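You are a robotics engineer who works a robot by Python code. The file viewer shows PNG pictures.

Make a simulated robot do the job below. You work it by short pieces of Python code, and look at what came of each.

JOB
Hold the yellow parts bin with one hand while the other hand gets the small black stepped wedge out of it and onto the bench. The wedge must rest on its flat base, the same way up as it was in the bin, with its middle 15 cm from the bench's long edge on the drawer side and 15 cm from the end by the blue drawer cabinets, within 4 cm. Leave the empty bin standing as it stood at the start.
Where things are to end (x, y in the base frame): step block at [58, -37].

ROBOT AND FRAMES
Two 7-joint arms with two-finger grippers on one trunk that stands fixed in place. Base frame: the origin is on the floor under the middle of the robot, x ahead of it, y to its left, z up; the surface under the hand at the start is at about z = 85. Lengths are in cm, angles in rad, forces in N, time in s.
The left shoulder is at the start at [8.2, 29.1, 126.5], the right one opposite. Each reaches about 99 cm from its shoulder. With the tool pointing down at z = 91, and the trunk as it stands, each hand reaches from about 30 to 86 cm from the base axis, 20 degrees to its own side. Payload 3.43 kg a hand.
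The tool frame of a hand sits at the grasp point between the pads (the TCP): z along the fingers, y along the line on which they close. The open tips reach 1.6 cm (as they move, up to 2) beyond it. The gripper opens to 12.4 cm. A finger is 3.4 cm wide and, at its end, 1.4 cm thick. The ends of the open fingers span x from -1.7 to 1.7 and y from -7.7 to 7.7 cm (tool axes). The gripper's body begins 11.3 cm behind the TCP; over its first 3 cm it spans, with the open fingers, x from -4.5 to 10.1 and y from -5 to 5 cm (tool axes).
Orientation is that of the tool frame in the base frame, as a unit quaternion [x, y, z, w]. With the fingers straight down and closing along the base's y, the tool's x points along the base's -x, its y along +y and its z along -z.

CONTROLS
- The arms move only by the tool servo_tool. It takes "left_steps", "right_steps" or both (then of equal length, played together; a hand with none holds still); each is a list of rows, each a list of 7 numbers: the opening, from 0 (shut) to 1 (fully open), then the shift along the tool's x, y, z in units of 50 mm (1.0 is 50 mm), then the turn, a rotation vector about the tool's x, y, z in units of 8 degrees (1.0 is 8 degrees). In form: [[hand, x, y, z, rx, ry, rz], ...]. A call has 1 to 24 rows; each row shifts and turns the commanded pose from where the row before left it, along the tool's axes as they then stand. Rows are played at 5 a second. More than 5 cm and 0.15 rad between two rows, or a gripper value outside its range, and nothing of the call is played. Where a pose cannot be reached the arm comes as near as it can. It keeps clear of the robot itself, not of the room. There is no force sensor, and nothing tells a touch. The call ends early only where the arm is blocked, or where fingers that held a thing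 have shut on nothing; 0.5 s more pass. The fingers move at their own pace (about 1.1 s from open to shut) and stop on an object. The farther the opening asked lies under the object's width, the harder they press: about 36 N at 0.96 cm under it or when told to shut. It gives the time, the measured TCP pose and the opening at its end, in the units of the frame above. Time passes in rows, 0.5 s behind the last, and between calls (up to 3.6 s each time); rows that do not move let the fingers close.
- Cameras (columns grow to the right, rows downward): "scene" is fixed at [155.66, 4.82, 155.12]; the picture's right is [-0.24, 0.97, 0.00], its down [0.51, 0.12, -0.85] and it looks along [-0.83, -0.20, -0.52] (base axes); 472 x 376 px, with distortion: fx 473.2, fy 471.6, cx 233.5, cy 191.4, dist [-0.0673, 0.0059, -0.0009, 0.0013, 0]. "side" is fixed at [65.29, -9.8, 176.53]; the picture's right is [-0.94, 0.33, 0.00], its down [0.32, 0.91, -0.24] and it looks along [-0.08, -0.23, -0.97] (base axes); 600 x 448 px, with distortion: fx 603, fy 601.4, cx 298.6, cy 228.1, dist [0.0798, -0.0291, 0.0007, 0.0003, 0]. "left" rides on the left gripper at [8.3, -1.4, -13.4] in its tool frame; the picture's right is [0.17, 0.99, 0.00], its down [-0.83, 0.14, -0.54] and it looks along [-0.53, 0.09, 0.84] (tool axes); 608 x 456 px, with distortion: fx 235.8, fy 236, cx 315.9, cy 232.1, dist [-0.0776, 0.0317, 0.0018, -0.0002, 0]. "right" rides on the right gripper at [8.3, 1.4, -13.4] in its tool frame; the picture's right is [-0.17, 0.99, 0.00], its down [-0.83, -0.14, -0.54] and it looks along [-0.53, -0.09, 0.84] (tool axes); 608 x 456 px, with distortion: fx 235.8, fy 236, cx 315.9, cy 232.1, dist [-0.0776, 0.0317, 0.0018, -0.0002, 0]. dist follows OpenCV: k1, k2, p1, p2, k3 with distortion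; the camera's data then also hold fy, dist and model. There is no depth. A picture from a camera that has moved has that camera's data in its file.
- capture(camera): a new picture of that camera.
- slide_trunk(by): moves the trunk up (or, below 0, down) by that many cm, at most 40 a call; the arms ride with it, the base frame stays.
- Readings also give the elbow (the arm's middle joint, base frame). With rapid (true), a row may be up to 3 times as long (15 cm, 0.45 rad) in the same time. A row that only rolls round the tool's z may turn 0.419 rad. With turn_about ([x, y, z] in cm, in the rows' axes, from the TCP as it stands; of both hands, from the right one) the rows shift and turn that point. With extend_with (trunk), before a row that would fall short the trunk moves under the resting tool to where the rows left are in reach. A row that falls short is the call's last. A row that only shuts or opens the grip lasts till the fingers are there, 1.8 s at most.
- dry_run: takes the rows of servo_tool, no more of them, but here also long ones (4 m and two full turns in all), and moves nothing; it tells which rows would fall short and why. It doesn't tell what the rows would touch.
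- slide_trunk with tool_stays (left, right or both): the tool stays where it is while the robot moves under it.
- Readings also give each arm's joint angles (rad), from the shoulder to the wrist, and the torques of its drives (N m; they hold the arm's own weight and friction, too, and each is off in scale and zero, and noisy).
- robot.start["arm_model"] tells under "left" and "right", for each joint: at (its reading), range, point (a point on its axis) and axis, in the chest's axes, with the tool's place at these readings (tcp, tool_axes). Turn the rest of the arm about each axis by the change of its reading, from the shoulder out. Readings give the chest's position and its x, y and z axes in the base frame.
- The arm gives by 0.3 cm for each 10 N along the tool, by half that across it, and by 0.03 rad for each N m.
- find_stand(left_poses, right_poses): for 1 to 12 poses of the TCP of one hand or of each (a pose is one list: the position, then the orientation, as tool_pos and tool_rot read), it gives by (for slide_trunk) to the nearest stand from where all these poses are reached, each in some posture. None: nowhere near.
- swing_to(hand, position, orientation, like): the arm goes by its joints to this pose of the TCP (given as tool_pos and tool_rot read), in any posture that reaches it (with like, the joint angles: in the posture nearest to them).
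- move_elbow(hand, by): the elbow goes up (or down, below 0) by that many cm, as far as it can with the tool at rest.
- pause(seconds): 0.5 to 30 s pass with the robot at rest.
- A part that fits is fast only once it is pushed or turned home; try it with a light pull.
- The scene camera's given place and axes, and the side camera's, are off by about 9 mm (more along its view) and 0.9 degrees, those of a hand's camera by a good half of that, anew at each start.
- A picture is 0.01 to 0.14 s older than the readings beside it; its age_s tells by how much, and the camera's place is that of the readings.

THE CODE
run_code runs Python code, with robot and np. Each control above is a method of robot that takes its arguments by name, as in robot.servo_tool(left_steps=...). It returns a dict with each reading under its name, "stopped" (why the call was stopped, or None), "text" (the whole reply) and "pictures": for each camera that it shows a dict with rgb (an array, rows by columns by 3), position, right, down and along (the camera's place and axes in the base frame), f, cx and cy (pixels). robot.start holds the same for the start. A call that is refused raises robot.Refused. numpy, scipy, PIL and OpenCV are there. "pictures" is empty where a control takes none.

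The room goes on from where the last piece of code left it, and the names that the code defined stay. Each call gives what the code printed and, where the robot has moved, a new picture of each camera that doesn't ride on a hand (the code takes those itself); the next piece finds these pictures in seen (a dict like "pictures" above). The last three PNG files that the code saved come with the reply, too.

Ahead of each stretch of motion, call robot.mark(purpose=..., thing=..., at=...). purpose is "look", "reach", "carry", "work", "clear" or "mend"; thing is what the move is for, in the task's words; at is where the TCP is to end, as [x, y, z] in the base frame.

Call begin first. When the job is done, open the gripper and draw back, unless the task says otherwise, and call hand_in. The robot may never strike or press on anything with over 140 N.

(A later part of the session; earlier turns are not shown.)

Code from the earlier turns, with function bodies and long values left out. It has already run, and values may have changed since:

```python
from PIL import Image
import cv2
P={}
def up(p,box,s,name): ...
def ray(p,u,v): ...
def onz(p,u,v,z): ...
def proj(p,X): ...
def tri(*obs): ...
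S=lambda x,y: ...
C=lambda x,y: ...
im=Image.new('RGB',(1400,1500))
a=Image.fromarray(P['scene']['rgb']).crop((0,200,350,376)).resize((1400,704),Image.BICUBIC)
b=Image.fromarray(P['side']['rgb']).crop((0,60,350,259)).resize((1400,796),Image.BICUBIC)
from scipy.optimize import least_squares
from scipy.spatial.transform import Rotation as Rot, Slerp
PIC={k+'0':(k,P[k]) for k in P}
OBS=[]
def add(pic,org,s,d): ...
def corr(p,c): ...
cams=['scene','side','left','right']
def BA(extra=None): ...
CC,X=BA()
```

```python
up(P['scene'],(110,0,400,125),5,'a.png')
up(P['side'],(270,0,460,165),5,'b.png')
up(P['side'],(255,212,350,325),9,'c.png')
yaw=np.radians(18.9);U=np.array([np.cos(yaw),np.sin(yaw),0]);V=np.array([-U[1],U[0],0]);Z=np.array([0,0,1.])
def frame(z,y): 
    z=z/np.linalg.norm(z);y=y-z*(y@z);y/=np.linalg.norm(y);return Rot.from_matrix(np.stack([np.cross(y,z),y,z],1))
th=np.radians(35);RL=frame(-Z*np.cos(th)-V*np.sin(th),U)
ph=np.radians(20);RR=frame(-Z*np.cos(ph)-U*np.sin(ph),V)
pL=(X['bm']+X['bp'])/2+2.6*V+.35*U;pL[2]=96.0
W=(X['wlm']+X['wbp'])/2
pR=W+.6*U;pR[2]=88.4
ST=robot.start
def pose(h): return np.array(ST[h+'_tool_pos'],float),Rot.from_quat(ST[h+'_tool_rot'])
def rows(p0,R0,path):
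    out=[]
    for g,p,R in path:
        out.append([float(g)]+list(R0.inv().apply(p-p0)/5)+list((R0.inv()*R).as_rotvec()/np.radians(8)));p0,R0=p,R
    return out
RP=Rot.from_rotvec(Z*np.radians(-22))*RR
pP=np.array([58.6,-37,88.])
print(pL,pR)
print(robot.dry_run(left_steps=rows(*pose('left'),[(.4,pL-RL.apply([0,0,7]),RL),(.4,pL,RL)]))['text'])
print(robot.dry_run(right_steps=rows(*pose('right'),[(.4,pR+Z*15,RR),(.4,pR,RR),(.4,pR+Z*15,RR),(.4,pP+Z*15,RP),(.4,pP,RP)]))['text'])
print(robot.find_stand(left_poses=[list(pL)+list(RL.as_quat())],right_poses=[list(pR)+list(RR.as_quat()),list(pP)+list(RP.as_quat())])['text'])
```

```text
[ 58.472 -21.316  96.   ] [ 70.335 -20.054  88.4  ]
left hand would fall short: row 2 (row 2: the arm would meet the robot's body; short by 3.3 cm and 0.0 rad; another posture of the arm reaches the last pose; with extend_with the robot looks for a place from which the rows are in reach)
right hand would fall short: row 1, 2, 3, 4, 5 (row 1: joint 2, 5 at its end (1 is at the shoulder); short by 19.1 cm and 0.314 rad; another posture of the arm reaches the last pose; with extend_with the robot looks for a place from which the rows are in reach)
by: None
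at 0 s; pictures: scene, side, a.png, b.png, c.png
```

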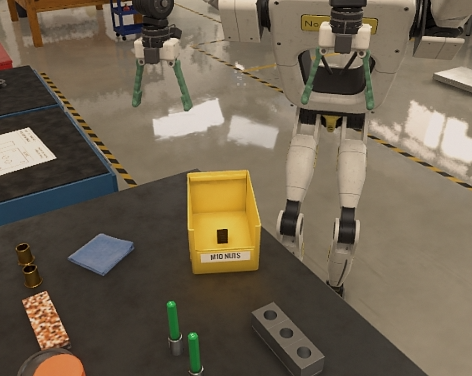

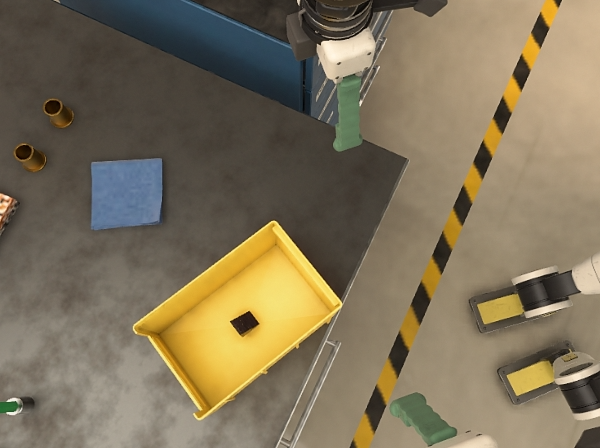

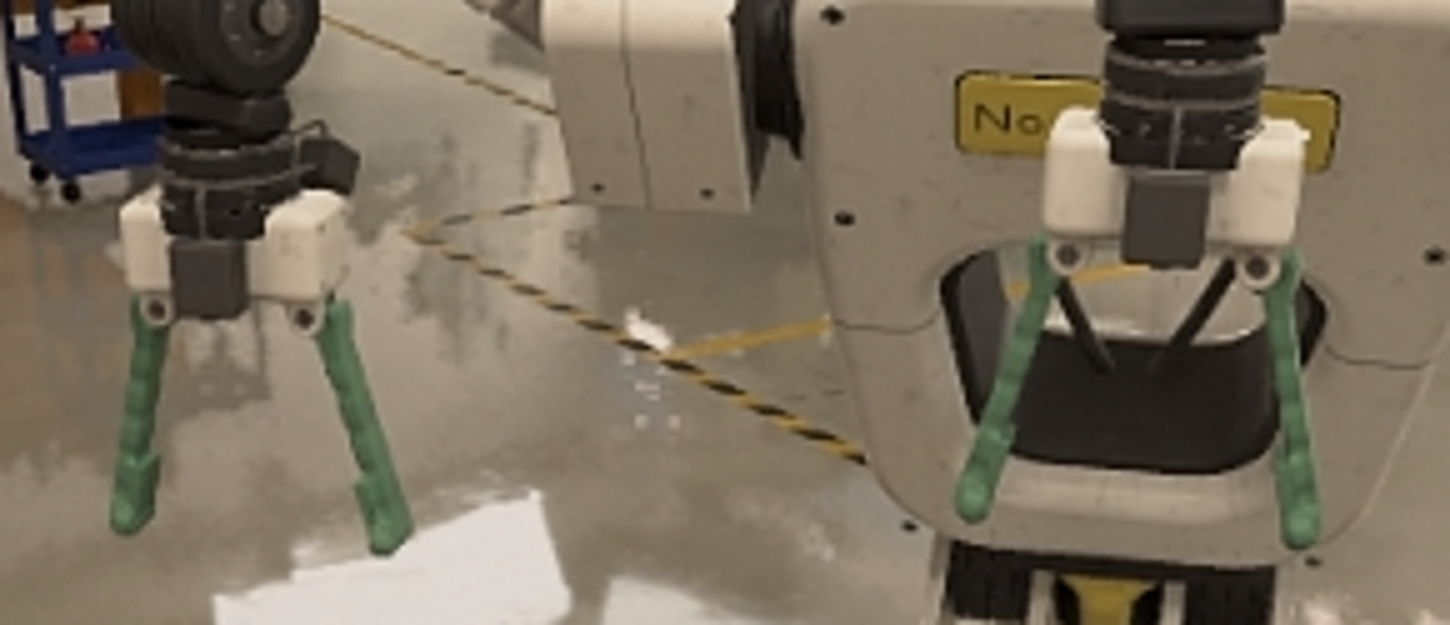

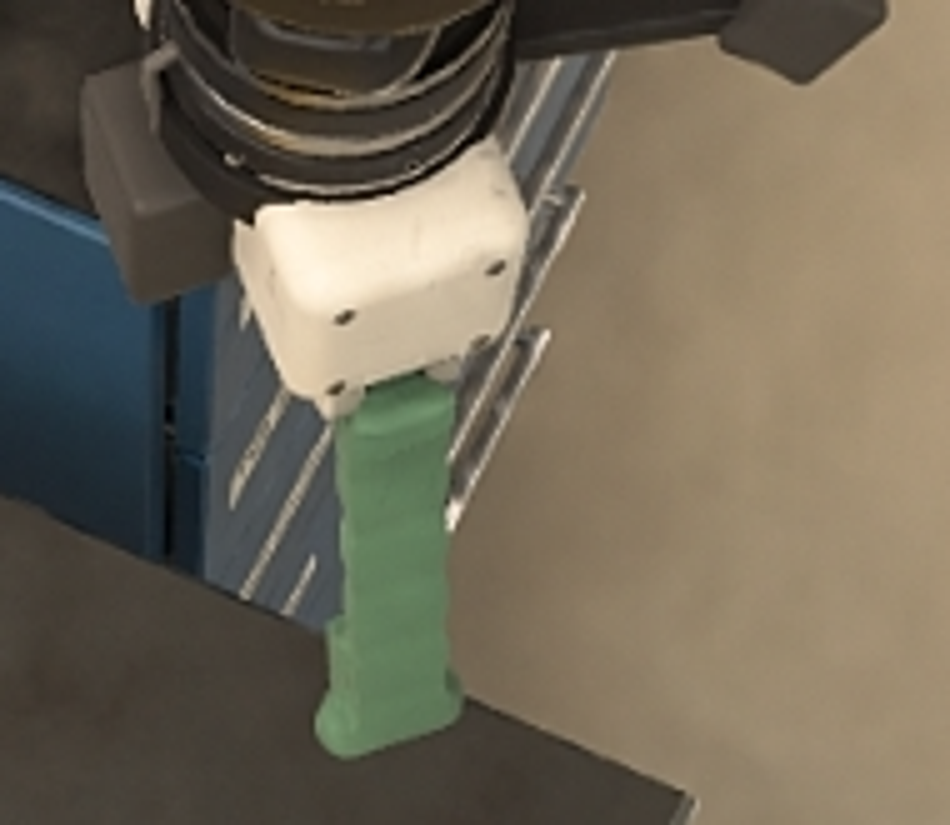

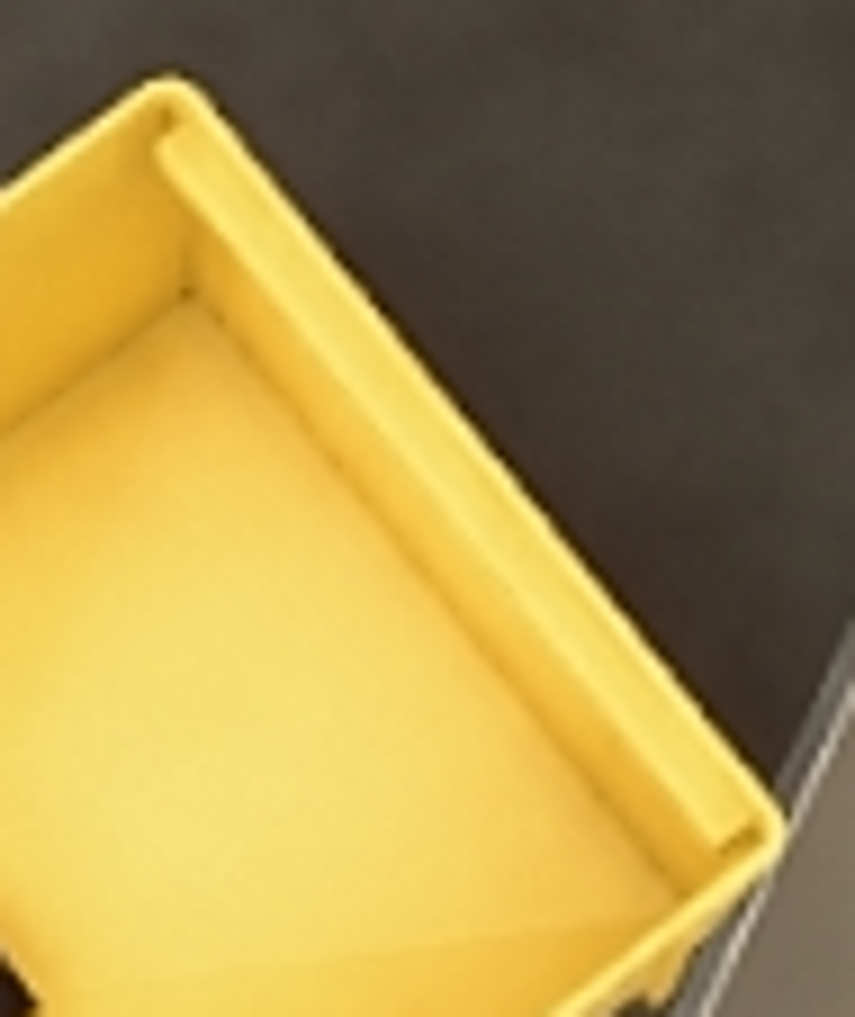

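```python
AM=robot.start['arm_model']
def fk(h,q,st=None):
    st=st or ST;m=AM[h];R=np.eye(3);t=np.zeros(3);pts=[]
    for i in range(7):
        a=np.array(m['axis'][i]);a/=np.linalg.norm(a);p=np.array(m['point'][i]);pts.append(R@p+t)
        Ri=Rot.from_rotvec(a*(q[i]-m['at'][i])).as_matrix()
        t=R@(p-Ri@p)+t;R=R@Ri
    A=np.array(st['chest axes']).T;c=np.array(st['chest position'])
    return A@(R@np.array(m['tcp'])+t)+c,Rot.from_matrix(A@R@np.array(m['tool_axes']).T),np.array(pts)@A.T+c
for h in('left','right'):
    p,R,pts=fk(h,ST[h+'_joint angles']);print(p,R.as_quat(),pts)
def ik(h,p,R,q0):
    lo,hi=np.array(AM[h]['range']).T
    def f(q):
        a,b,_=fk(h,q);return np.r_[a-p,30*(b.inv()*R).as_rotvec(),.03*(q-q0)]
    s=least_squares(f,np.clip(q0,lo+1e-3,hi-1e-3),bounds=(lo,hi),max_nfev=60)
    return s.x,np.linalg.norm(s.fun[:6])
rng=np.random.default_rng(0)
def sols(h,p,R,n=14):
    lo,hi=np.array(AM[h]['range']).T;o=[]
    for i in range(n):
        q,e=ik(h,p,R,np.array(ST[h+'_joint angles']) if i==0 else rng.uniform(lo,hi))
        if e<.2 or i==0:print(i,q.round(2),round(e,2),fk(h,q)[2][3].round(0))
print('L');sols('left',pL,RL)
print('R');sols('right',pR,RR)
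print('R vert');sols('right',pR,frame(-Z,V))
def dr(h,path):
    t=robot.dry_run(**{h+'_steps':rows(*pose(h),path)})['text'];return t
for a in(-10,0,10,20):
    R=frame(-Z*np.cos(np.radians(a))-U*np.sin(np.radians(a)),V)
    print(a,dr('right',[(.4,pR+Z*15,R),(.4,pR,R)]))
for a in(15,25,45,55):
    R=frame(-Z*np.cos(np.radians(a))-V*np.sin(np.radians(a)),U)
    print(a,dr('left',[(.4,pL+Z*7,R),(.4,pL,R)]))
```

```text
[ 56.186   2.728 117.644] [ 0.  1. -0. -0.] [[  8.31   21.61  126.594]
 [  8.31   29.11  126.594]
 [ 17.595  29.272 133.455]
 [ 39.808  26.558 148.79 ]
 [ 51.35    1.404 148.409]
 [ 56.182   2.737 142.149]
 [ 56.188   2.735 136.649]]
[ 50.728 -40.626 111.133] [0.    1.    0.    0.001] [[  8.31  -21.6   126.594]
 [  8.31  -29.09  126.594]
 [ 12.659 -36.863 133.943]
 [ 25.732 -53.74  150.668]
 [ 47.118 -38.227 142.404]
 [ 50.699 -40.627 135.633]
 [ 50.712 -40.624 130.134]]
L
0 [ 2.2  -0.1  -1.87  1.39 -0.7  -0.01  1.87] 0.0 [ 46.  22. 130.]
1 [ 2.37 -0.17 -2.14  1.43 -0.43  0.09  2.08] 0.0 [ 45.  20. 135.]
5 [ 1.63 -0.17 -0.96  1.24 -1.33 -0.62  1.3 ] 0.0 [ 43.  20. 112.]
8 [ 1.69 -0.13 -1.08  1.26 -1.27 -0.52  1.37] 0.0 [ 44.  21. 114.]
9 [ 1.48 -0.28 -0.67  1.19 -1.47 -0.88  1.15] 0.0 [ 40.  17. 108.]
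R
0 [-1.12  2.57  1.53  1.38 -1.43  0.08  2.06] 14.95 [ 42. -47. 124.]
5 [ 1.62 -0.14 -0.3   0.52  0.42 -2.01 -0.52] 0.0 [ 44. -23. 112.]
9 [ 1.78 -0.1   0.08  0.19 -0.71 -1.86  0.48] 0.0 [ 46. -26. 118.]
R vert
0 [-1.15  2.57  1.55  1.43 -1.3  -0.08  2.08] 7.99 [ 42. -47. 123.]
5 [ 2.02  0.21 -1.64  0.85 -1.47  0.    1.89] 0.0 [ 47. -34. 124.]
6 [ 1.28 -0.08 -0.16  1.23  0.12 -2.   -0.27] 0.0 [ 37. -25. 101.]
12 [ 2.02  0.21 -1.64  0.85 -1.47  0.    1.89] 0.0 [ 47. -34. 124.]
-10 right hand would fall short: row 1, 2 (row 1: joint 2, 5 at its end (1 is at the shoulder); short by 9.5 cm and 0.122 rad; another posture of the arm reaches the last pose; with extend_with the robot looks for a place from which the rows are in reach)
0 right hand would fall short: row 1, 2 (row 1: joint 2, 5 at its end (1 is at the shoulder); short by 13.7 cm and 0.14 rad; another posture of the arm reaches the last pose; with extend_with the robot looks for a place from which the rows are in reach)
10 right hand would fall short: row 1, 2 (row 1: joint 2, 5 at its end (1 is at the shoulder); short by 17.0 cm and 0.227 rad; another posture of the arm reaches the last pose; with extend_with the robot looks for a place from which the rows are in reach)
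20 right hand would fall short: row 1, 2 (row 1: joint 2, 5 at its end (1 is at the shoulder); short by 19.1 cm and 0.314 rad; another posture of the arm reaches the last pose; with extend_with the robot looks for a place from which the rows are in reach)
15 left hand would fall short: row 1, 2 (row 1: the arm would meet the robot's body; short by 18.6 cm and 0.82 rad; no clear posture reaches the last pose from here; it does with the tool turned by [-0.122, -0.227, 0.052] rad about the base axes; with extend_with the robot looks for a place from which the rows are in reach)
25 left hand would fall short: row 1 (row 1: the arm would meet the robot's body; short by 7.3 cm and 0.349 rad; another posture of the arm reaches the last pose; with extend_with the robot looks for a place from which the rows are in reach)
45 every row is in reach
55 every row is in reach
at 0 s; pictures: scene, side
```

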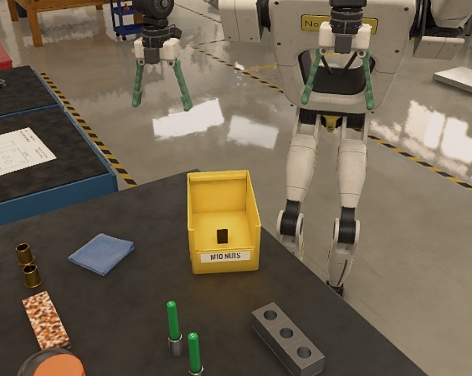

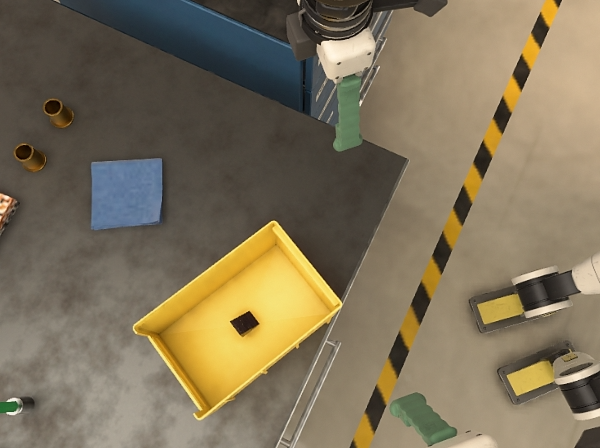

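```python
import time
t0=time.time()
def RRf(a,flip=False): return frame(-Z*np.cos(np.radians(a))-U*np.sin(np.radians(a)),-V if flip else V)
q0=np.array(ST['right_joint angles'])
for a in(0,-10,-15,-20,-25):
    for dz in(0,7,15,25):
        q,e=ik('right',pR+Z*dz,RRf(a),q0)
        q2,e2=ik('right',pR+Z*dz,RRf(a),np.array([2.4,.3,-2.,1.1,-1.1,.4,2.3]))
        print(a,dz,q.round(2),round(e,1),'|',q2.round(2),round(e2,1))
print(time.time()-t0)
PC={k:corr(P[k],CC[k]) for k in P}
print('cabinet corner',tri((PC['right'],797-608,147),(PC['scene'],114,173)))
Rf=frame(np.array([1.,0,0]),np.array([0,-1.,0]))
for z in(140,126,115,105,95):
    for x in(104,107,110,114):
        print(z,x,robot.find_stand(right_poses=[[x,-30,z]+list(Rf.as_quat())])['text'])
print(time.time()-t0)
```

```text
0 0 [-1.15  2.57  1.55  1.43 -1.3  -0.08  2.08] 8.0 | [ 2.22  0.17 -2.18  1.03 -1.12  0.41  2.15] 0.0
0 7 [-1.03  2.57  1.54  1.46 -1.37  0.01  2.13] 7.8 | [ 2.34  0.18 -2.16  1.07 -1.2   0.47  2.15] 0.0
0 15 [-0.88  2.57  1.53  1.48 -1.44  0.12  2.16] 8.0 | [ 2.46  0.17 -2.16  1.06 -1.3   0.57  2.1 ] 0.0
0 25 [-0.67  2.57  1.46  1.49 -1.47  0.28  2.18] 9.1 | [ 2.62  0.08 -2.28  0.93 -1.39  0.81  1.98] 0.0
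-10 0 [-1.15  2.57  1.53  1.48 -1.2  -0.17  2.1 ] 4.7 | [ 2.24  0.33 -2.1   1.31 -1.    0.15  2.27] 0.0
-10 7 [-1.04  2.57  1.56  1.5  -1.31 -0.09  2.15] 4.4 | [ 2.35  0.35 -2.07  1.36 -1.08  0.22  2.28] 0.0
-10 15 [-0.89  2.57  1.54  1.52 -1.38  0.02  2.2 ] 4.7 | [ 2.48  0.35 -2.04  1.35 -1.18  0.32  2.27] 0.0
-10 25 [-0.71  2.57  1.53  1.51 -1.45  0.17  2.21] 5.7 | [ 2.63  0.3  -2.03  1.26 -1.31  0.48  2.19] 0.0
-15 0 [-1.15  2.57  1.51  1.5  -1.15 -0.22  2.12] 3.1 | [ 2.24  0.39 -2.09  1.42 -0.93  0.03  2.3 ] 0.0
-15 7 [-1.06  2.57  1.57  1.53 -1.28 -0.15  2.17] 2.8 | [ 2.35  0.41 -2.05  1.47 -1.02  0.1   2.33] 0.0
-15 15 [-0.9   2.57  1.55  1.55 -1.36 -0.03  2.22] 3.0 | [ 2.48  0.41 -2.02  1.47 -1.12  0.21  2.33] 0.0
-15 25 [-0.71  2.57  1.54  1.54 -1.42  0.12  2.23] 4.0 | [ 2.63  0.38 -1.98  1.39 -1.25  0.36  2.27] 0.0
-20 0 [-1.15  2.57  1.48  1.53 -1.1  -0.27  2.13] 1.6 | [ 2.23  0.45 -2.09  1.52 -0.87 -0.08  2.32] 0.0
-20 7 [-1.07  2.57  1.57  1.56 -1.25 -0.22  2.19] 1.3 | [ 2.35  0.47 -2.05  1.57 -0.97 -0.01  2.35] 0.0
-20 15 [-0.91  2.57  1.56  1.58 -1.33 -0.1   2.24] 1.5 | [ 2.48  0.48 -2.    1.58 -1.07  0.1   2.37] 0.0
-20 25 [-0.72  2.57  1.54  1.57 -1.4   0.06  2.26] 2.4 | [ 2.62  0.46 -1.94  1.51 -1.21  0.25  2.33] 0.0
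-25 0 [-1.15  2.57  1.45  1.57 -1.04 -0.34  2.15] 0.1 | [ 2.23  0.5  -2.09  1.6  -0.8  -0.19  2.32] 0.0
-25 7 [-0.99  2.57  1.41  1.62 -1.11 -0.23  2.25] 0.0 | [ 2.34  0.52 -2.04  1.65 -0.9  -0.12  2.37] 0.0
-25 15 [-0.89  2.57  1.51  1.63 -1.26 -0.15  2.29] 0.0 | [ 2.47  0.53 -1.99  1.67 -1.01 -0.01  2.4 ] 0.0
-25 25 [-0.72  2.57  1.55  1.6  -1.37 -0.    2.29] 0.8 | [ 2.58  0.53 -1.86  1.61 -1.2   0.12  2.36] 0.0
1.6274118423461914
cabinet corner (array([ 46.94, -59.59,  86.44]), [0.52, 0.52])
140 104 by: None
140 107 by: None
140 110 by: None
140 114 by: None
126 104 by: -10.0
126 107 by: None
126 110 by: None
126 114 by: None
115 104 by: -30.0
115 107 by: -30.0
115 110 by: None
115 114 by: None
105 104 by: -30.0
105 107 by: -40.0
105 110 by: -40.0
105 114 by: None
95 104 by: -40.0
95 107 by: -40.0
95 110 by: -40.0
95 114 by: None
3.1714260578155518
at 0 s; pictures: scene, side
```

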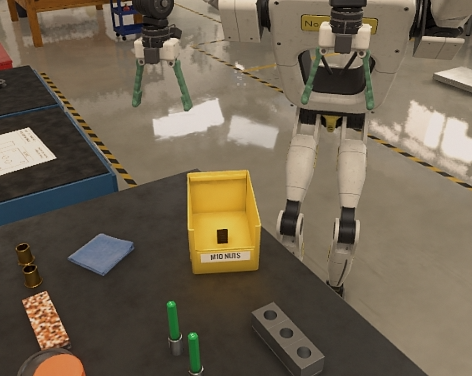

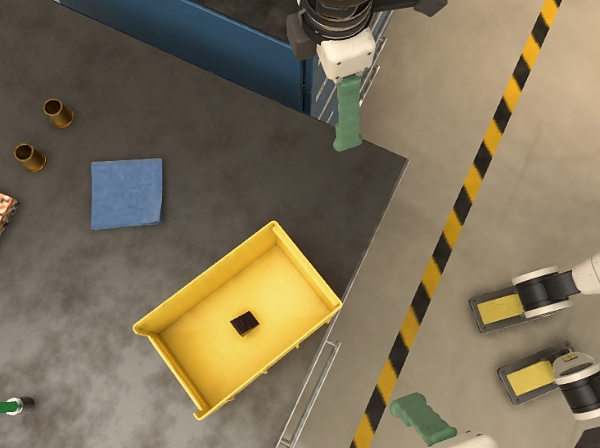

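```python
RR=RRf(0,True)
pR=W+.45*U;pR[2]=88.3
pRa=pR.copy();pRa[2]=108
qa,e=ik('right',pRa,RR,np.array([2.5,.17,-2.16,1.06,-1.3,.57,-1.04]));print(qa,e)
for s in np.linspace(0,1,11):
    p,R,pts=fk('right',q0+s*(qa-q0));print(round(s,1),p.round(0),R.apply([0,0,1]).round(2),pts[3].round(0))
pP=np.array([58.4,-36.8,87.8])
q=qa
for p in(pR,pR+Z*14,pP+Z*14,pP):
    q,e=ik('right',p,RR,q);print(q.round(2),round(e,2),fk('right',q)[2][3:5].round(0).tolist())
print(robot.find_stand(right_poses=[list(p)+list(RR.as_quat()) for p in(pRa,pR,pR+Z*14,pP+Z*14,pP)])['text'])
th=np.radians(46);RL=frame(-Z*np.cos(th)-V*np.sin(th),U)
pL=(X['bm']+X['bp'])/2+1.5*V+.35*U;pL[2]=96.0
print(dr('left',[(.4,pL-RL.apply([0,0,8]),RL),(.4,pL,RL),(.4,pL-Z-V,RL)]))
q,e=ik('left',pL,RL,np.array(ST['left_joint angles']));print(q,e,fk('left',q)[2][3:].round(0))
# ledge
for n,a,b in(('ledge -y',(157,148),(140,160)),('ledge +y',(720,850),(531,140))):
    L,e=tri((PC['side'],255+(a[0]+.5)/9-.5,212+(a[1]+.5)/9-.5),(PC['scene'],170+(b[0]+.5)/7-.5,155+(b[1]+.5)/7-.5))
    print(n,L,e,(L-X['bm'])@U)
for a in((330,255),(500,470),(670,680)):
    print((onz(PC['side'],255+(a[0]+.5)/9-.5,212+(a[1]+.5)/9-.5,97.7)-X['bm'])@U)
```

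```text
[ 2.536  0.146 -2.177  1.026 -1.353  0.652 -1.087] 1.454016303826742e-05
0.0 [ 51. -41. 111.] [ 0.  0. -1.] [ 26. -54. 151.]
0.1 [ 49. -51. 113.] [ 0.11  0.12 -0.99] [ 18. -60. 148.]
0.2 [ 47. -58. 109.] [ 0.19  0.28 -0.94] [ 12. -65. 141.]
0.3 [ 46. -58. 103.] [ 0.23  0.46 -0.86] [ 10. -67. 132.]
0.4 [ 48. -53.  97.] [ 0.22  0.63 -0.75] [ 13. -67. 124.]
0.5 [ 52. -44.  92.] [ 0.12  0.75 -0.65] [ 19. -65. 118.]
0.6 [ 55. -34.  91.] [-0.02  0.79 -0.61] [ 27. -61. 116.]
0.7 [ 58. -26.  92.] [-0.17  0.73 -0.66] [ 36. -55. 118.]
0.8 [ 61. -20.  94.] [-0.25  0.57 -0.79] [ 42. -48. 124.]
0.9 [ 65. -19.  99.] [-0.19  0.31 -0.93] [ 45. -40. 133.]
1.0 [ 70. -20. 108.] [ 0.  0. -1.] [ 44. -32. 142.]
[ 2.22  0.17 -2.18  1.04 -1.11  0.41 -0.98] 0.0 [[47.0, -33.0, 130.0], [68.0, -18.0, 120.0]]
[ 2.43  0.18 -2.11  1.06 -1.32  0.53 -1.05] 0.0 [[45.0, -33.0, 138.0], [67.0, -17.0, 134.0]]
[ 2.58  0.74 -2.13  1.7  -1.31  0.33 -0.99] 0.0 [[36.0, -53.0, 140.0], [56.0, -35.0, 134.0]]
[ 2.33  0.72 -2.19  1.65 -1.1   0.14 -0.99] 0.0 [[39.0, -52.0, 132.0], [57.0, -36.0, 120.0]]
by: -10.0
every row is in reach
[ 2.012  0.019 -1.726  1.473 -0.609 -0.194  1.678] 0.0005016234237541108 [[ 47.  27. 123.]
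 [ 53.   0. 119.]
 [ 53.  -6. 113.]
 [ 54.  -9. 109.]]
ledge -y [ 61.8  -30.11  96.88] [0.07, 0.07] 0.6593558026803841
ledge +y [ 57.46 -17.25  96.88] [0.05, 0.05] 0.7189233433970422
-0.2395792664098632
-0.18318698436868566
-0.17540200742151868
at 0 s; pictures: scene, side
```

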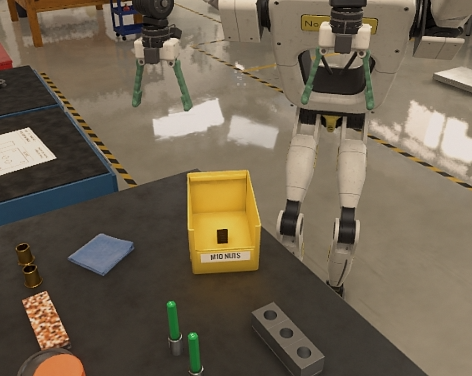

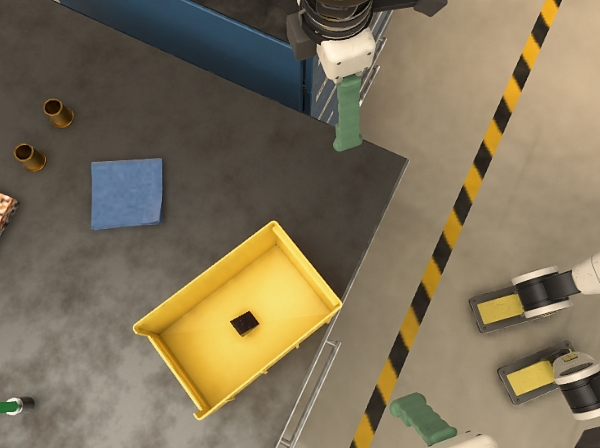

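```python
for p in(pR,pR+Z*7,pR+Z*14,pRa,pRa+Z*3,np.array([67,-24,111.]),np.array([64,-28,111.]),pP+Z*14,pP):
    print(p,robot.find_stand(right_poses=[list(p)+list(RR.as_quat())])['text'], dr('right',[(.4,p,RR)])[-230:])
print(robot.find_stand(left_poses=[list(pL)+list(RL.as_quat())],right_poses=[list(p)+list(RR.as_quat()) for p in(pR,pR+Z*14,pP+Z*14,pP)])['text'])
```

```text
[ 70.193 -20.102  88.3  ] by: -20.0 ll short: row 1 (row 1: joint 5, 7 at its end (1 is at the shoulder); short by 30.2 cm and 2.321 rad; another posture of the arm reaches the last pose; with extend_with the robot looks for a place from which the rows are in reach)
[ 70.193 -20.102  95.3  ] by: -20.0 ll short: row 1 (row 1: joint 5, 7 at its end (1 is at the shoulder); short by 26.8 cm and 2.321 rad; another posture of the arm reaches the last pose; with extend_with the robot looks for a place from which the rows are in reach)
[ 70.193 -20.102 102.3  ] by: -10.0 ll short: row 1 (row 1: joint 5, 7 at its end (1 is at the shoulder); short by 24.5 cm and 2.321 rad; another posture of the arm reaches the last pose; with extend_with the robot looks for a place from which the rows are in reach)
[ 70.193 -20.102 108.   ] by: 0.0 ll short: row 1 (row 1: joint 5, 7 at its end (1 is at the shoulder); short by 23.4 cm and 2.304 rad; another posture of the arm reaches the last pose; with extend_with the robot looks for a place from which the rows are in reach)
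[ 70.193 -20.102 111.   ] by: 0.0 ll short: row 1 (row 1: joint 5, 7 at its end (1 is at the shoulder); short by 23.2 cm and 2.304 rad; another posture of the arm reaches the last pose; with extend_with the robot looks for a place from which the rows are in reach)
[ 67. -24. 111.] by: 0.0 ll short: row 1 (row 1: joint 5, 7 at its end (1 is at the shoulder); short by 19.1 cm and 2.304 rad; another posture of the arm reaches the last pose; with extend_with the robot looks for a place from which the rows are in reach)
[ 64. -28. 111.] by: 0.0 ll short: row 1 (row 1: joint 5, 7 at its end (1 is at the shoulder); short by 15.0 cm and 2.286 rad; another posture of the arm reaches the last pose; with extend_with the robot looks for a place from which the rows are in reach)
[ 58.4 -36.8 101.8] by: 0.0 ll short: row 1 (row 1: joint 5, 7 at its end (1 is at the shoulder); short by 10.3 cm and 2.286 rad; another posture of the arm reaches the last pose; with extend_with the robot looks for a place from which the rows are in reach)
[ 58.4 -36.8  87.8] by: 0.0 ll short: row 1 (row 1: joint 5, 7 at its end (1 is at the shoulder); short by 20.3 cm and 2.286 rad; another posture of the arm reaches the last pose; with extend_with the robot looks for a place from which the rows are in reach)
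by: -10.0
at 0 s; pictures: scene, side
```

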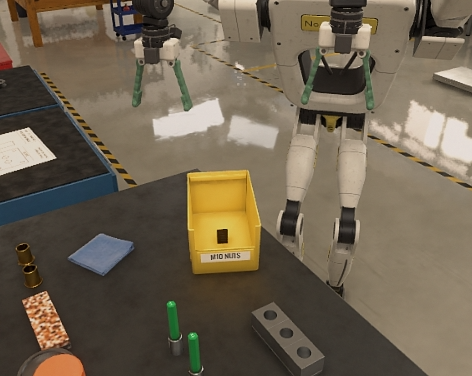

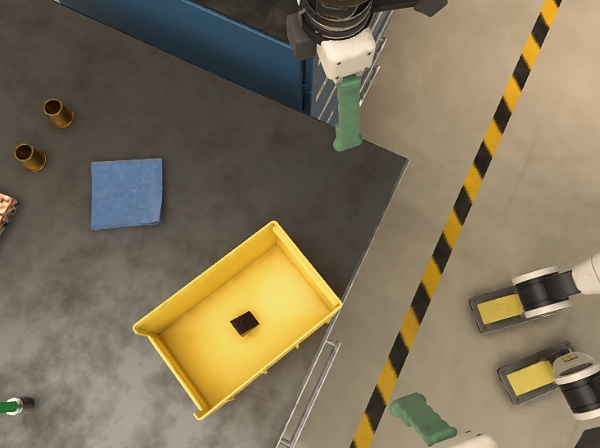

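```python
pRa=np.array([69.3,-20.6,111.5])
qa,e=ik('right',pRa,RR,np.array([2.6,.2,-2.16,1.1,-1.3,.6,-1.04]));print(qa,e)
robot.mark(purpose='reach',thing='black stepped wedge',at=list(map(float,pRa)))
try:
    r=robot.swing_to(hand='right',position=list(map(float,pRa)),orientation=list(map(float,RR.as_quat())),like=list(map(float,qa)))
    ST=r;print(r['text'])
    P1=robot.capture(camera='right')['pictures']['right'];up(P1,(0,0,608,456),2,'a.png')
except robot.Refused as e: print('refused',e)
```

```text
[ 2.607  0.152 -2.201  1.054 -1.375  0.708 -1.095] 2.1074624396601113e-05
time: 8.9
left_tool_pos: [56.11, 2.71, 117.68]
left_tool_rot: [0.0, 1.0, -0.001, 0.001]
left_grip_width: 12.39
left_joint angles: [2.724, 0.014, -1.847, 1.365, -1.461, 0.675, 2.869]
left_joint torques: [23.28, 4.91, 5.91, -5.92, 0.03, 0.01, 0.01]
left_elbow: [39.71, 26.72, 148.7]
right_tool_pos: [69.31, -20.63, 111.45]
right_tool_rot: [0.986, 0.164, -0.001, 0.001]
right_grip_width: 12.41
right_joint angles: [2.625, 0.14, -2.248, 1.065, -1.332, 0.744, -1.073]
right_joint torques: [38.69, 0.55, 4.14, -3.91, -0.05, -0.16, 0.02]
right_elbow: [42.12, -32.23, 144.41]
trunk travel left (down, up): [-42.2, 16.9]
chest position: [6.57, -0.0, 127.55]
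chest axes: [[0.8699, 0.0, -0.4932], [0.0, 1.0, 0.0001], [0.4932, -0.0001, 0.8699]]
at 9 s; pictures: scene, side, a.png
```

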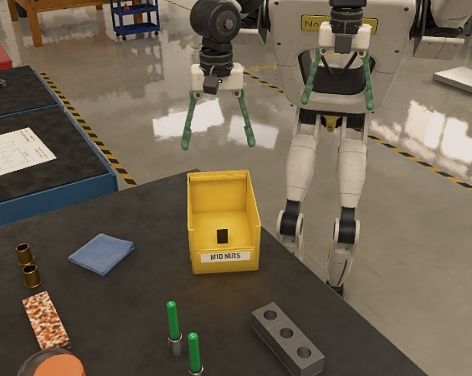

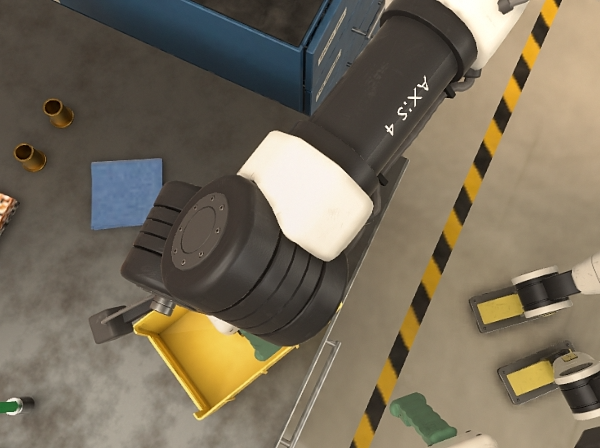

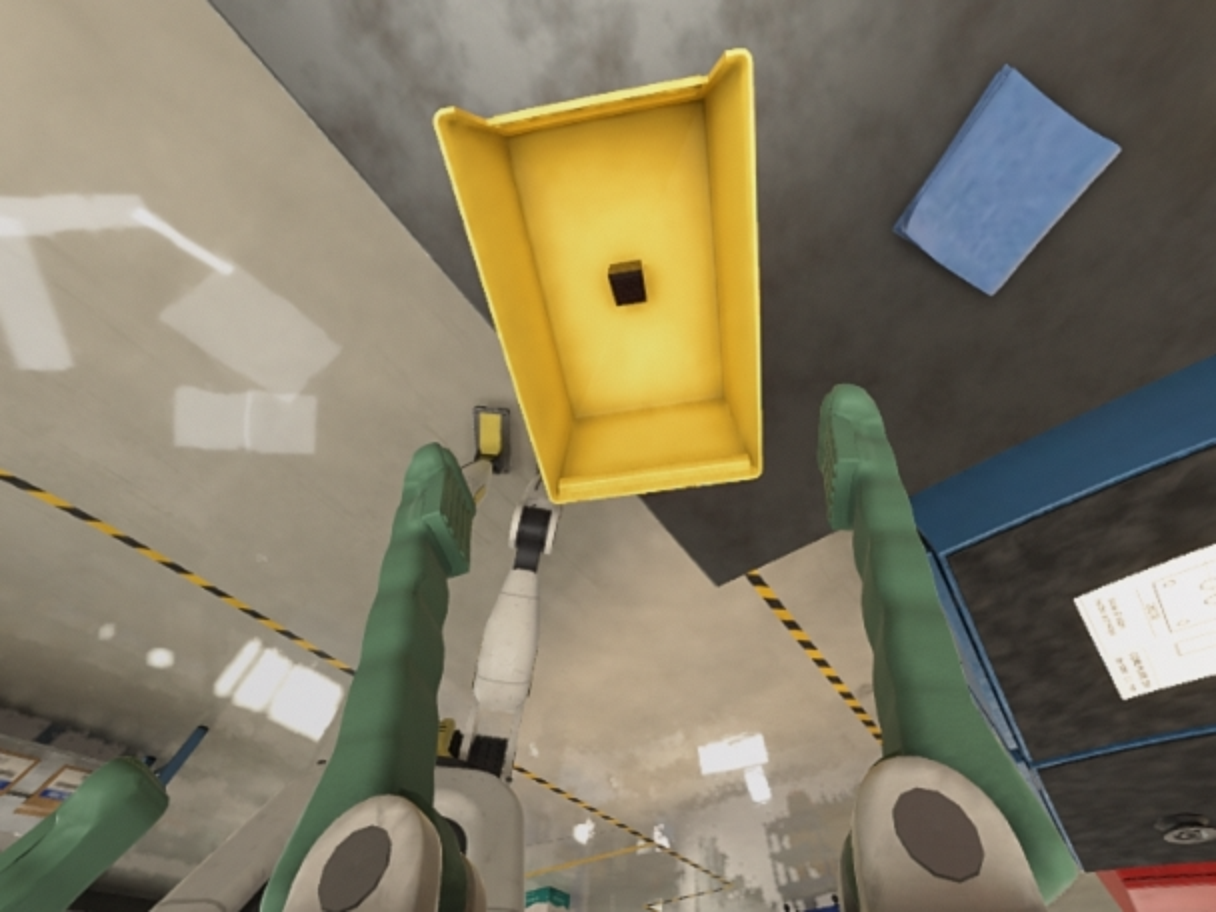

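```python
PIC['right1']=('right',P1)
up(P1,(200,10,400,310),5,'a.png')
up(P1,(294,120,334,160),20,'b.png')
up(P1,(430,20,580,160),6,'c.png')
print(dr('right',[(.4,p,RR) for p in(pR+Z*14,pR,pR+Z*14,pP+Z*14,pP)]))
for n in('bm','bp','fm','fp','corner','wlm','wbp'):print(n,(proj(corr(P1,CC['right']),X[n])[0]+.5-[200,10])*5)
```

```text
every row is in reach
bm [ 892.136 1142.684]
bp [ 379.758 1211.34 ]
fm [854.643  92.379]
fp [ 85.133 250.311]
corner [ 793.156 1428.041]
wlm [616.085 709.205]
wbp [520.835 620.635]
at 9 s; pictures: scene, side, a.png, b.png, c.png
```

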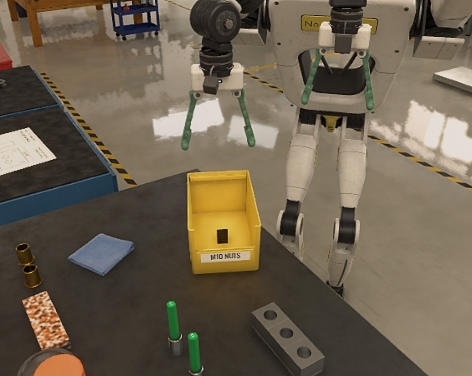

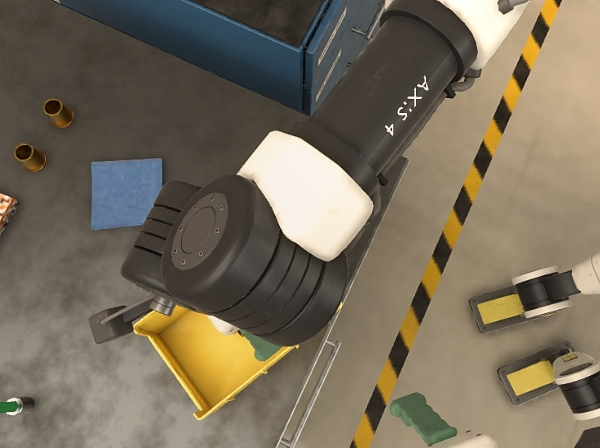

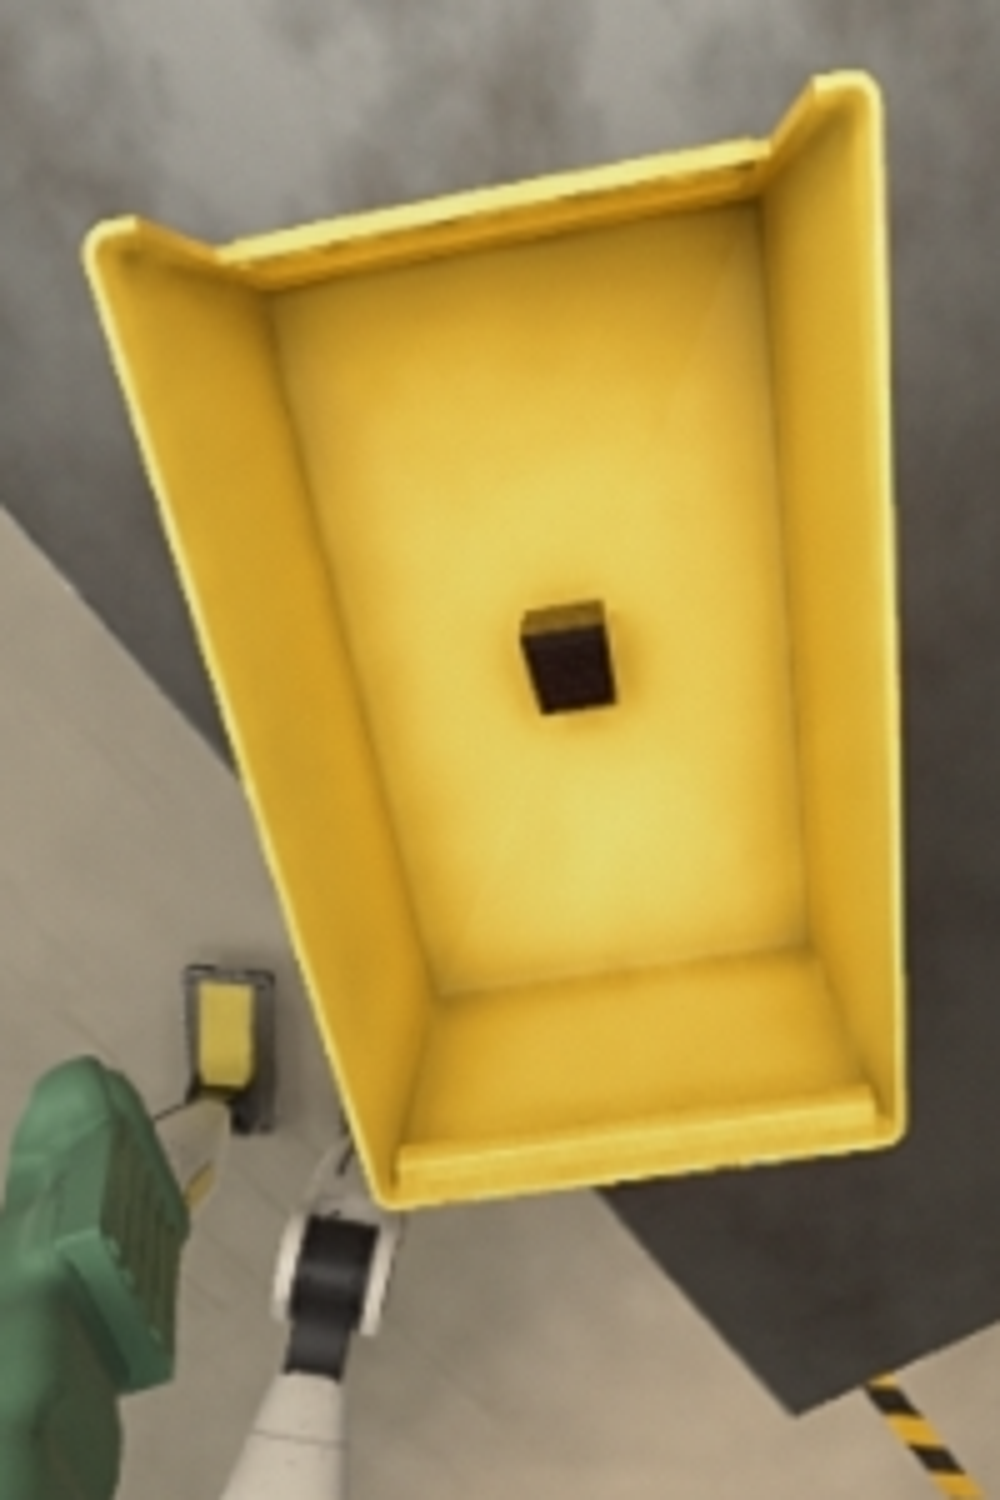

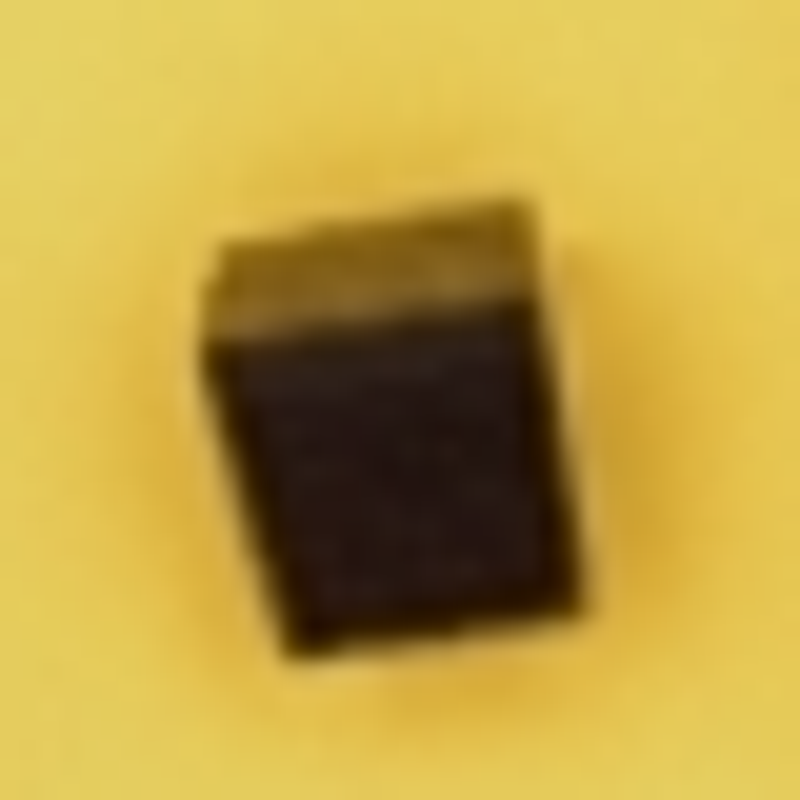

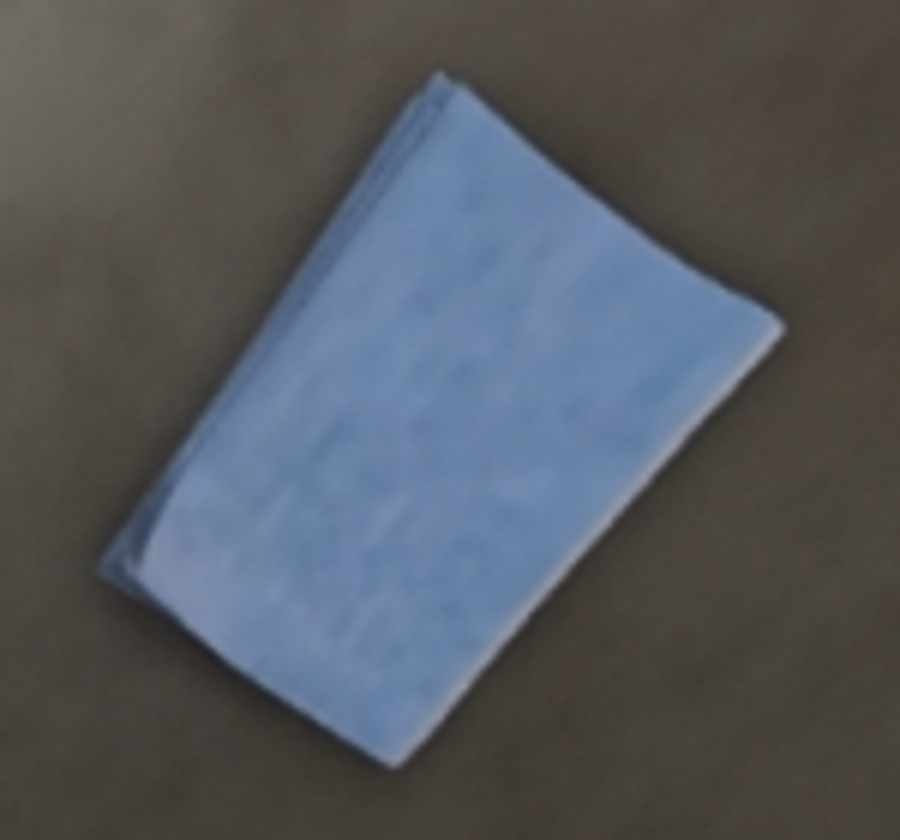

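```python
add('right1',(200,10),5,dict(bm=(899,1136),bp=(384,1202),fm=(869,82),fp=(93,238),corner=(796,1417),flbm=(811,948),flbp=(440,997),flfm=(759,200)))
add('right1',(294,120),20,dict(wbp=(220,240),wbm=(532,197),wtp=(200,347),wtm=(540,297),wlp=(286,662),wlm=(592,615)))
add('right1',(430,20),6,dict(c3=(438,71),c2=(785,325),c1=(396,770)))
def zp(org,s,x,y):return np.array([org[0]+(x+.5)/s-.5,org[1]+(y+.5)/s-.5])
S0=robot.start
def T(st,h,v):return np.array(st[h+'_tool_pos'])+Rot.from_quat(st[h+'_tool_rot']).apply(v)
# pivot screws, one point mirrored in the tool frame
piv=[('scene',P['scene'],S0,'right',(-1,-1),zp((110,0),5,156,310)),('scene',P['scene'],S0,'right',(-1,1),zp((110,0),5,304,318)),
('scene',P['scene'],S0,'left',(-1,-1),zp((110,0),5,1068,257)),('scene',P['scene'],S0,'left',(-1,1),zp((110,0),5,1257,268)),
('right',P1,ST,'right',(1,-1),zp((0,0),2,354,867)),('right',P1,ST,'right',(1,1),zp((0,0),2,937,833))]
def extra(c,X):
    A=np.zeros((3,3));b=np.zeros(3);L=[]
    for k,p,st,h,sg,uv in piv:
        o,d=ray(corr(p,c[k]),*uv);Ri=Rot.from_quat(st[h+'_tool_rot']).inv();m=np.array([*sg,1])
        o=Ri.apply(o-st[h+'_tool_pos'])*m;d=Ri.apply(d)*m;M=np.eye(3)-np.outer(d,d);A+=M;b+=M@o;L.append((o,M))
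    x=np.linalg.solve(A,b);extra.x=x
    return np.concatenate([M@(x-o) for o,M in L])/.08
CC,X=BA(extra);print(extra(CC,X).round(1),extra.x)
for k in CC:print(k,CC[k])
for k in X:print(k,X[k].round(2))
for a,b in(('bm','fm'),('bp','fp'),('wlm','wbm'),('wlp','wbp'),('bp','bm'),('wtp','wtm')):
    d=X[b]-X[a];print(a,b,np.degrees(np.arctan2(d[1],d[0])),np.linalg.norm(d))
PC={k:corr(P[k],CC[k]) for k in P}
for n,a,b in(('ledge -y',(157,148),(140,160)),('ledge +y',(720,850),(531,140))):
    L,e=tri((PC['side'],*zp((255,212),9,*a)),(PC['scene'],*zp((170,155),7,*b)))
    print(n,L,e,(L-X['bm'])@U)
for a in((330,255),(500,470),(670,680)):
    print((onz(PC['side'],*zp((255,212),9,*a),X['bm'][2])-X['bm'])@U)
```

```text
scene0 {'bm': 0.4, 'bp': 0.6, 'fm': 0.8, 'fp': 0.3, 'flbm': 0.1, 'flbp': 0.4, 'wtm': 0.3, 'wtp': 0.2, 'wbm': 0.1, 'wbp': 0.2, 'corner': 0.8, 'ofp': 0.7, 'b1': 0.2, 'b2': 0.3, 'h1': 0.1, 'h2': 0.1, 'h3': 0.1, 'c1': 0.6, 'c2': 0.3, 'c3': 0.3}
side0 {'bm': 0.6, 'bp': 0.7, 'fm': 0.2, 'fp': 0.3, 'flbm': 0.5, 'flbp': 0.1, 'flfm': 0.0, 'wlm': 0.3, 'wlp': 0.1, 'wtm': 0.4, 'wtp': 0.3, 'wbp': 0.3, 'b1': 0.1, 'b2': 0.2, 'c1': 0.3, 'c2': 0.4, 'c3': 0.7, 'corner': 0.4}
left0 {'bm': 0.1, 'bp': 0.4, 'fm': 1.6, 'fp': 0.1, 'obp': 0.2, 'ofp': 0.8, 'wlm': 0.2, 'wtm': 0.5, 'b1': 0.0, 'b2': 0.2, 'h1': 0.3, 'h2': 0.4, 'h3': 0.3, 'c1': 0.4, 'c2': 0.5, 'c3': 0.6}
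right0 {'bm': 0.2, 'bp': 0.4, 'fp': 0.3, 'obp': 0.2, 'b1': 0.2, 'b2': 0.3, 'h1': 0.1, 'h2': 0.2, 'h3': 0.1, 'c1': 0.4, 'c2': 0.9, 'corner': 0.1}
right1 {'bm': 0.0, 'bp': 0.5, 'fm': 0.3, 'fp': 0.3, 'corner': 0.8, 'flbm': 0.7, 'flbp': 0.1, 'flfm': 0.0, 'wbp': 0.2, 'wbm': 0.1, 'wtp': 0.4, 'wtm': 0.3, 'wlp': 0.1, 'wlm': 0.3, 'c3': 0.2, 'c2': 0.5, 'c1': 0.1}
[-0.1 -0.1 -0.1  0.1  0.1  0.4 -0.3 -0.2 -0.9 -0.   0.1 -0.1  0.1  0.1
  0.2  0.2  0.   0.6] [  1.353   3.796 -10.414]
scene [-0.798  0.221 -0.187 -0.011 -0.003  0.007]
side [ 0.077 -0.131 -0.434  0.002  0.     0.001]
left [ 0.207  0.435 -0.655 -0.002  0.002 -0.005]
right [-0.167 -0.615  0.533 -0.006  0.003 -0.005]
b1 [ 87.53 -62.11  88.76]
b2 [ 93.5  -56.26  88.74]
bm [ 61.41 -30.79  97.3 ]
bp [ 56.73 -17.01  97.36]
c1 [ 74.42 -49.78  85.33]
c2 [ 85.11 -52.7   85.57]
c3 [ 88.04 -42.25  84.98]
corner [ 36.97 -36.67  84.79]
flbm [ 61.63 -30.23  85.55]
flbp [ 57.23 -17.36  85.47]
flfm [ 82.69 -23.18  84.66]
fm [ 83.16 -23.32  97.3 ]
fp [78.49 -9.61 97.33]
h1 [94.89 -4.36 89.32]
h2 [98.37 -0.86 89.29]
h3 [101.99   2.72  89.3 ]
obp [ 57.01 -17.26  84.93]
ofp [78.27 -9.89 84.98]
wbm [ 71.8  -20.82  85.27]
wbp [ 71.07 -18.49  85.45]
wlm [ 68.83 -21.87  85.64]
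wlp [ 68.04 -19.49  85.71]
wtm [ 71.8  -20.84  89.41]
wtp [ 71.01 -18.51  89.42]
bm fm 18.954257873244373 22.998606593920822
bp fp 18.766236035083757 22.990249889104305
wlm wbm 19.43452742935349 3.172049640421612
wlp wbp 18.26544498595066 3.2037121719473087
bp bm -71.21560151326008 14.556165642975484
wtp wtm -71.34867551679315 2.458748764578814
ledge -y [ 61.9  -30.16  96.51] [0.07, 0.07] 0.6643909653187268
ledge +y [ 57.52 -17.19  96.53] [0.03, 0.03] 0.72174600768408
-0.2509266117960595
-0.19548012640049195
-0.18894019589212782
at 9 s; pictures: none, as the robot has not moved
```

```python
def ease(t,a=.25):
    t=np.clip(t,0,1);v=1/(1-a)
    return np.where(t<a,v*t*t/(2*a),np.where(t>1-a,1-v*(1-t)**2/(2*a),v*(t-a/2)))
def bez(cp,n=400):
    t=np.linspace(0,1,n)[:,None,None];c=np.array(cp,float)[None]
    while c.shape[1]>1:c=c[:,:-1]*(1-t)+c[:,1:]*t
    return c[:,0]
def along(curve,s):
    L=np.r_[0,np.cumsum(np.linalg.norm(np.diff(curve,axis=0),axis=1))]
    return np.stack([np.interp(np.array(s)*L[-1],L,curve[:,i]) for i in range(3)],1)
def mk(h,curve,R1,g0,g1,n,nr=None,ng=None,a=.3):
    p0,R0=pose(h);k=np.arange(1,n+1)
    ps=along(curve,ease(k/n,a));Rs=Slerp([0,1],Rot.concatenate([R0,R1]))(ease(k/(nr or n),.2))
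    gs=g0+(g1-g0)*np.clip(k/(ng or n),0,1)
    return [(gs[i],ps[i],Rs[i]) for i in range(n)]
def chk(rw):
    a=np.array(rw);return np.linalg.norm(a[:,1:4],axis=1).max()*5,np.linalg.norm(a[:,4:],axis=1).max()*np.radians(8)
fl=lambda a:np.array(a,float).tolist()
pL=(X['bm']+X['bp'])/2+1.5*V+.25*U;pL[2]=95.9
p0,_=pose('left')
path=mk('left',bez([p0,pL+10*V+14*Z,pL+4*V+7*Z,pL]),RL,1,.33,20,14,10)
for g,p,R in path:print(round(g,2),np.array([(p-pL)@U,(p-pL)@V,p[2]]).round(1),round(np.degrees((R.inv()*RL).magnitude())))
rw=fl(rows(*pose('left'),path));print(chk(rw))
t=robot.dry_run(left_steps=rw)['text'];print(t)
if 'every row is in reach' in t:
    robot.mark(purpose='reach',thing='yellow parts bin',at=fl(pL))
    ST=robot.servo_tool(left_steps=rw);print(ST['text'],pL)
    P2=robot.capture(camera='left')['pictures']['left'];up(P2,(0,0,608,456),2,'a.png')
    P3=robot.capture(camera='right')['pictures']['right'];up(P3,(200,150,420,320),5,'b.png')
```

```text
0.93 [  5.5  24.5 117.6] 82
0.87 [  5.3  24.  117.3] 78
0.8 [  5.   23.1 116.9] 71
0.73 [  4.6  21.9 116.2] 64
0.66 [  4.   20.4 115.3] 56
0.6 [  3.4  18.6 114.2] 49
0.53 [  2.8  16.6 113. ] 41
0.46 [  2.2  14.7 111.6] 34
0.4 [  1.7  12.8 110.2] 27
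0.33 [  1.2  10.9 108.7] 19
0.33 [  0.8   9.1 107.2] 12
0.33 [  0.5   7.3 105.5] 5
0.33 [  0.3   5.7 103.8] 1
0.33 [  0.1   4.1 101.9] 0
0.33 [  0.    2.7 100.2] 0
0.33 [ 0.   1.7 98.7] 0
0.33 [ 0.   0.9 97.5] 0
0.33 [ 0.   0.4 96.6] 0
0.33 [ 0.   0.1 96.1] 0
0.33 [ 0.   0.  95.9] 0
(np.float64(2.429213707519564), np.float64(0.12920139905977263))
every row is in reach
time: 13.1
left_tool_pos: [58.87, -22.3, 95.78]
left_tool_rot: [0.535, 0.749, -0.227, 0.318]
left_grip_width: 4.05
left_joint angles: [2.152, -0.019, -1.937, 1.489, -0.435, -0.127, 1.829]
left_joint torques: [25.83, 0.05, 9.38, -2.09, 1.88, -0.27, -0.02]
left_elbow: [46.51, 25.44, 128.04]
right_tool_pos: [69.28, -20.6, 111.48]
right_tool_rot: [0.986, 0.164, -0.001, 0.001]
right_grip_width: 12.41
right_joint angles: [2.627, 0.14, -2.248, 1.066, -1.332, 0.744, -1.072]
right_joint torques: [37.55, 0.9, 4.13, -4.13, 0.03, -0.05, 0.01]
right_elbow: [42.08, -31.8, 144.7]
left joints allow a turn about the tool's z of: [0.349, -2.094]
trunk travel left (down, up): [-42.2, 16.9]
chest position: [6.58, 0.02, 127.57]
chest axes: [[0.87, 0.0, -0.4931], [0.0, 1.0, -0.0001], [0.4931, 0.0001, 0.87]] [ 58.82  -22.399  95.9  ]
at 13 s; pictures: scene, side, a.png, b.png
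```

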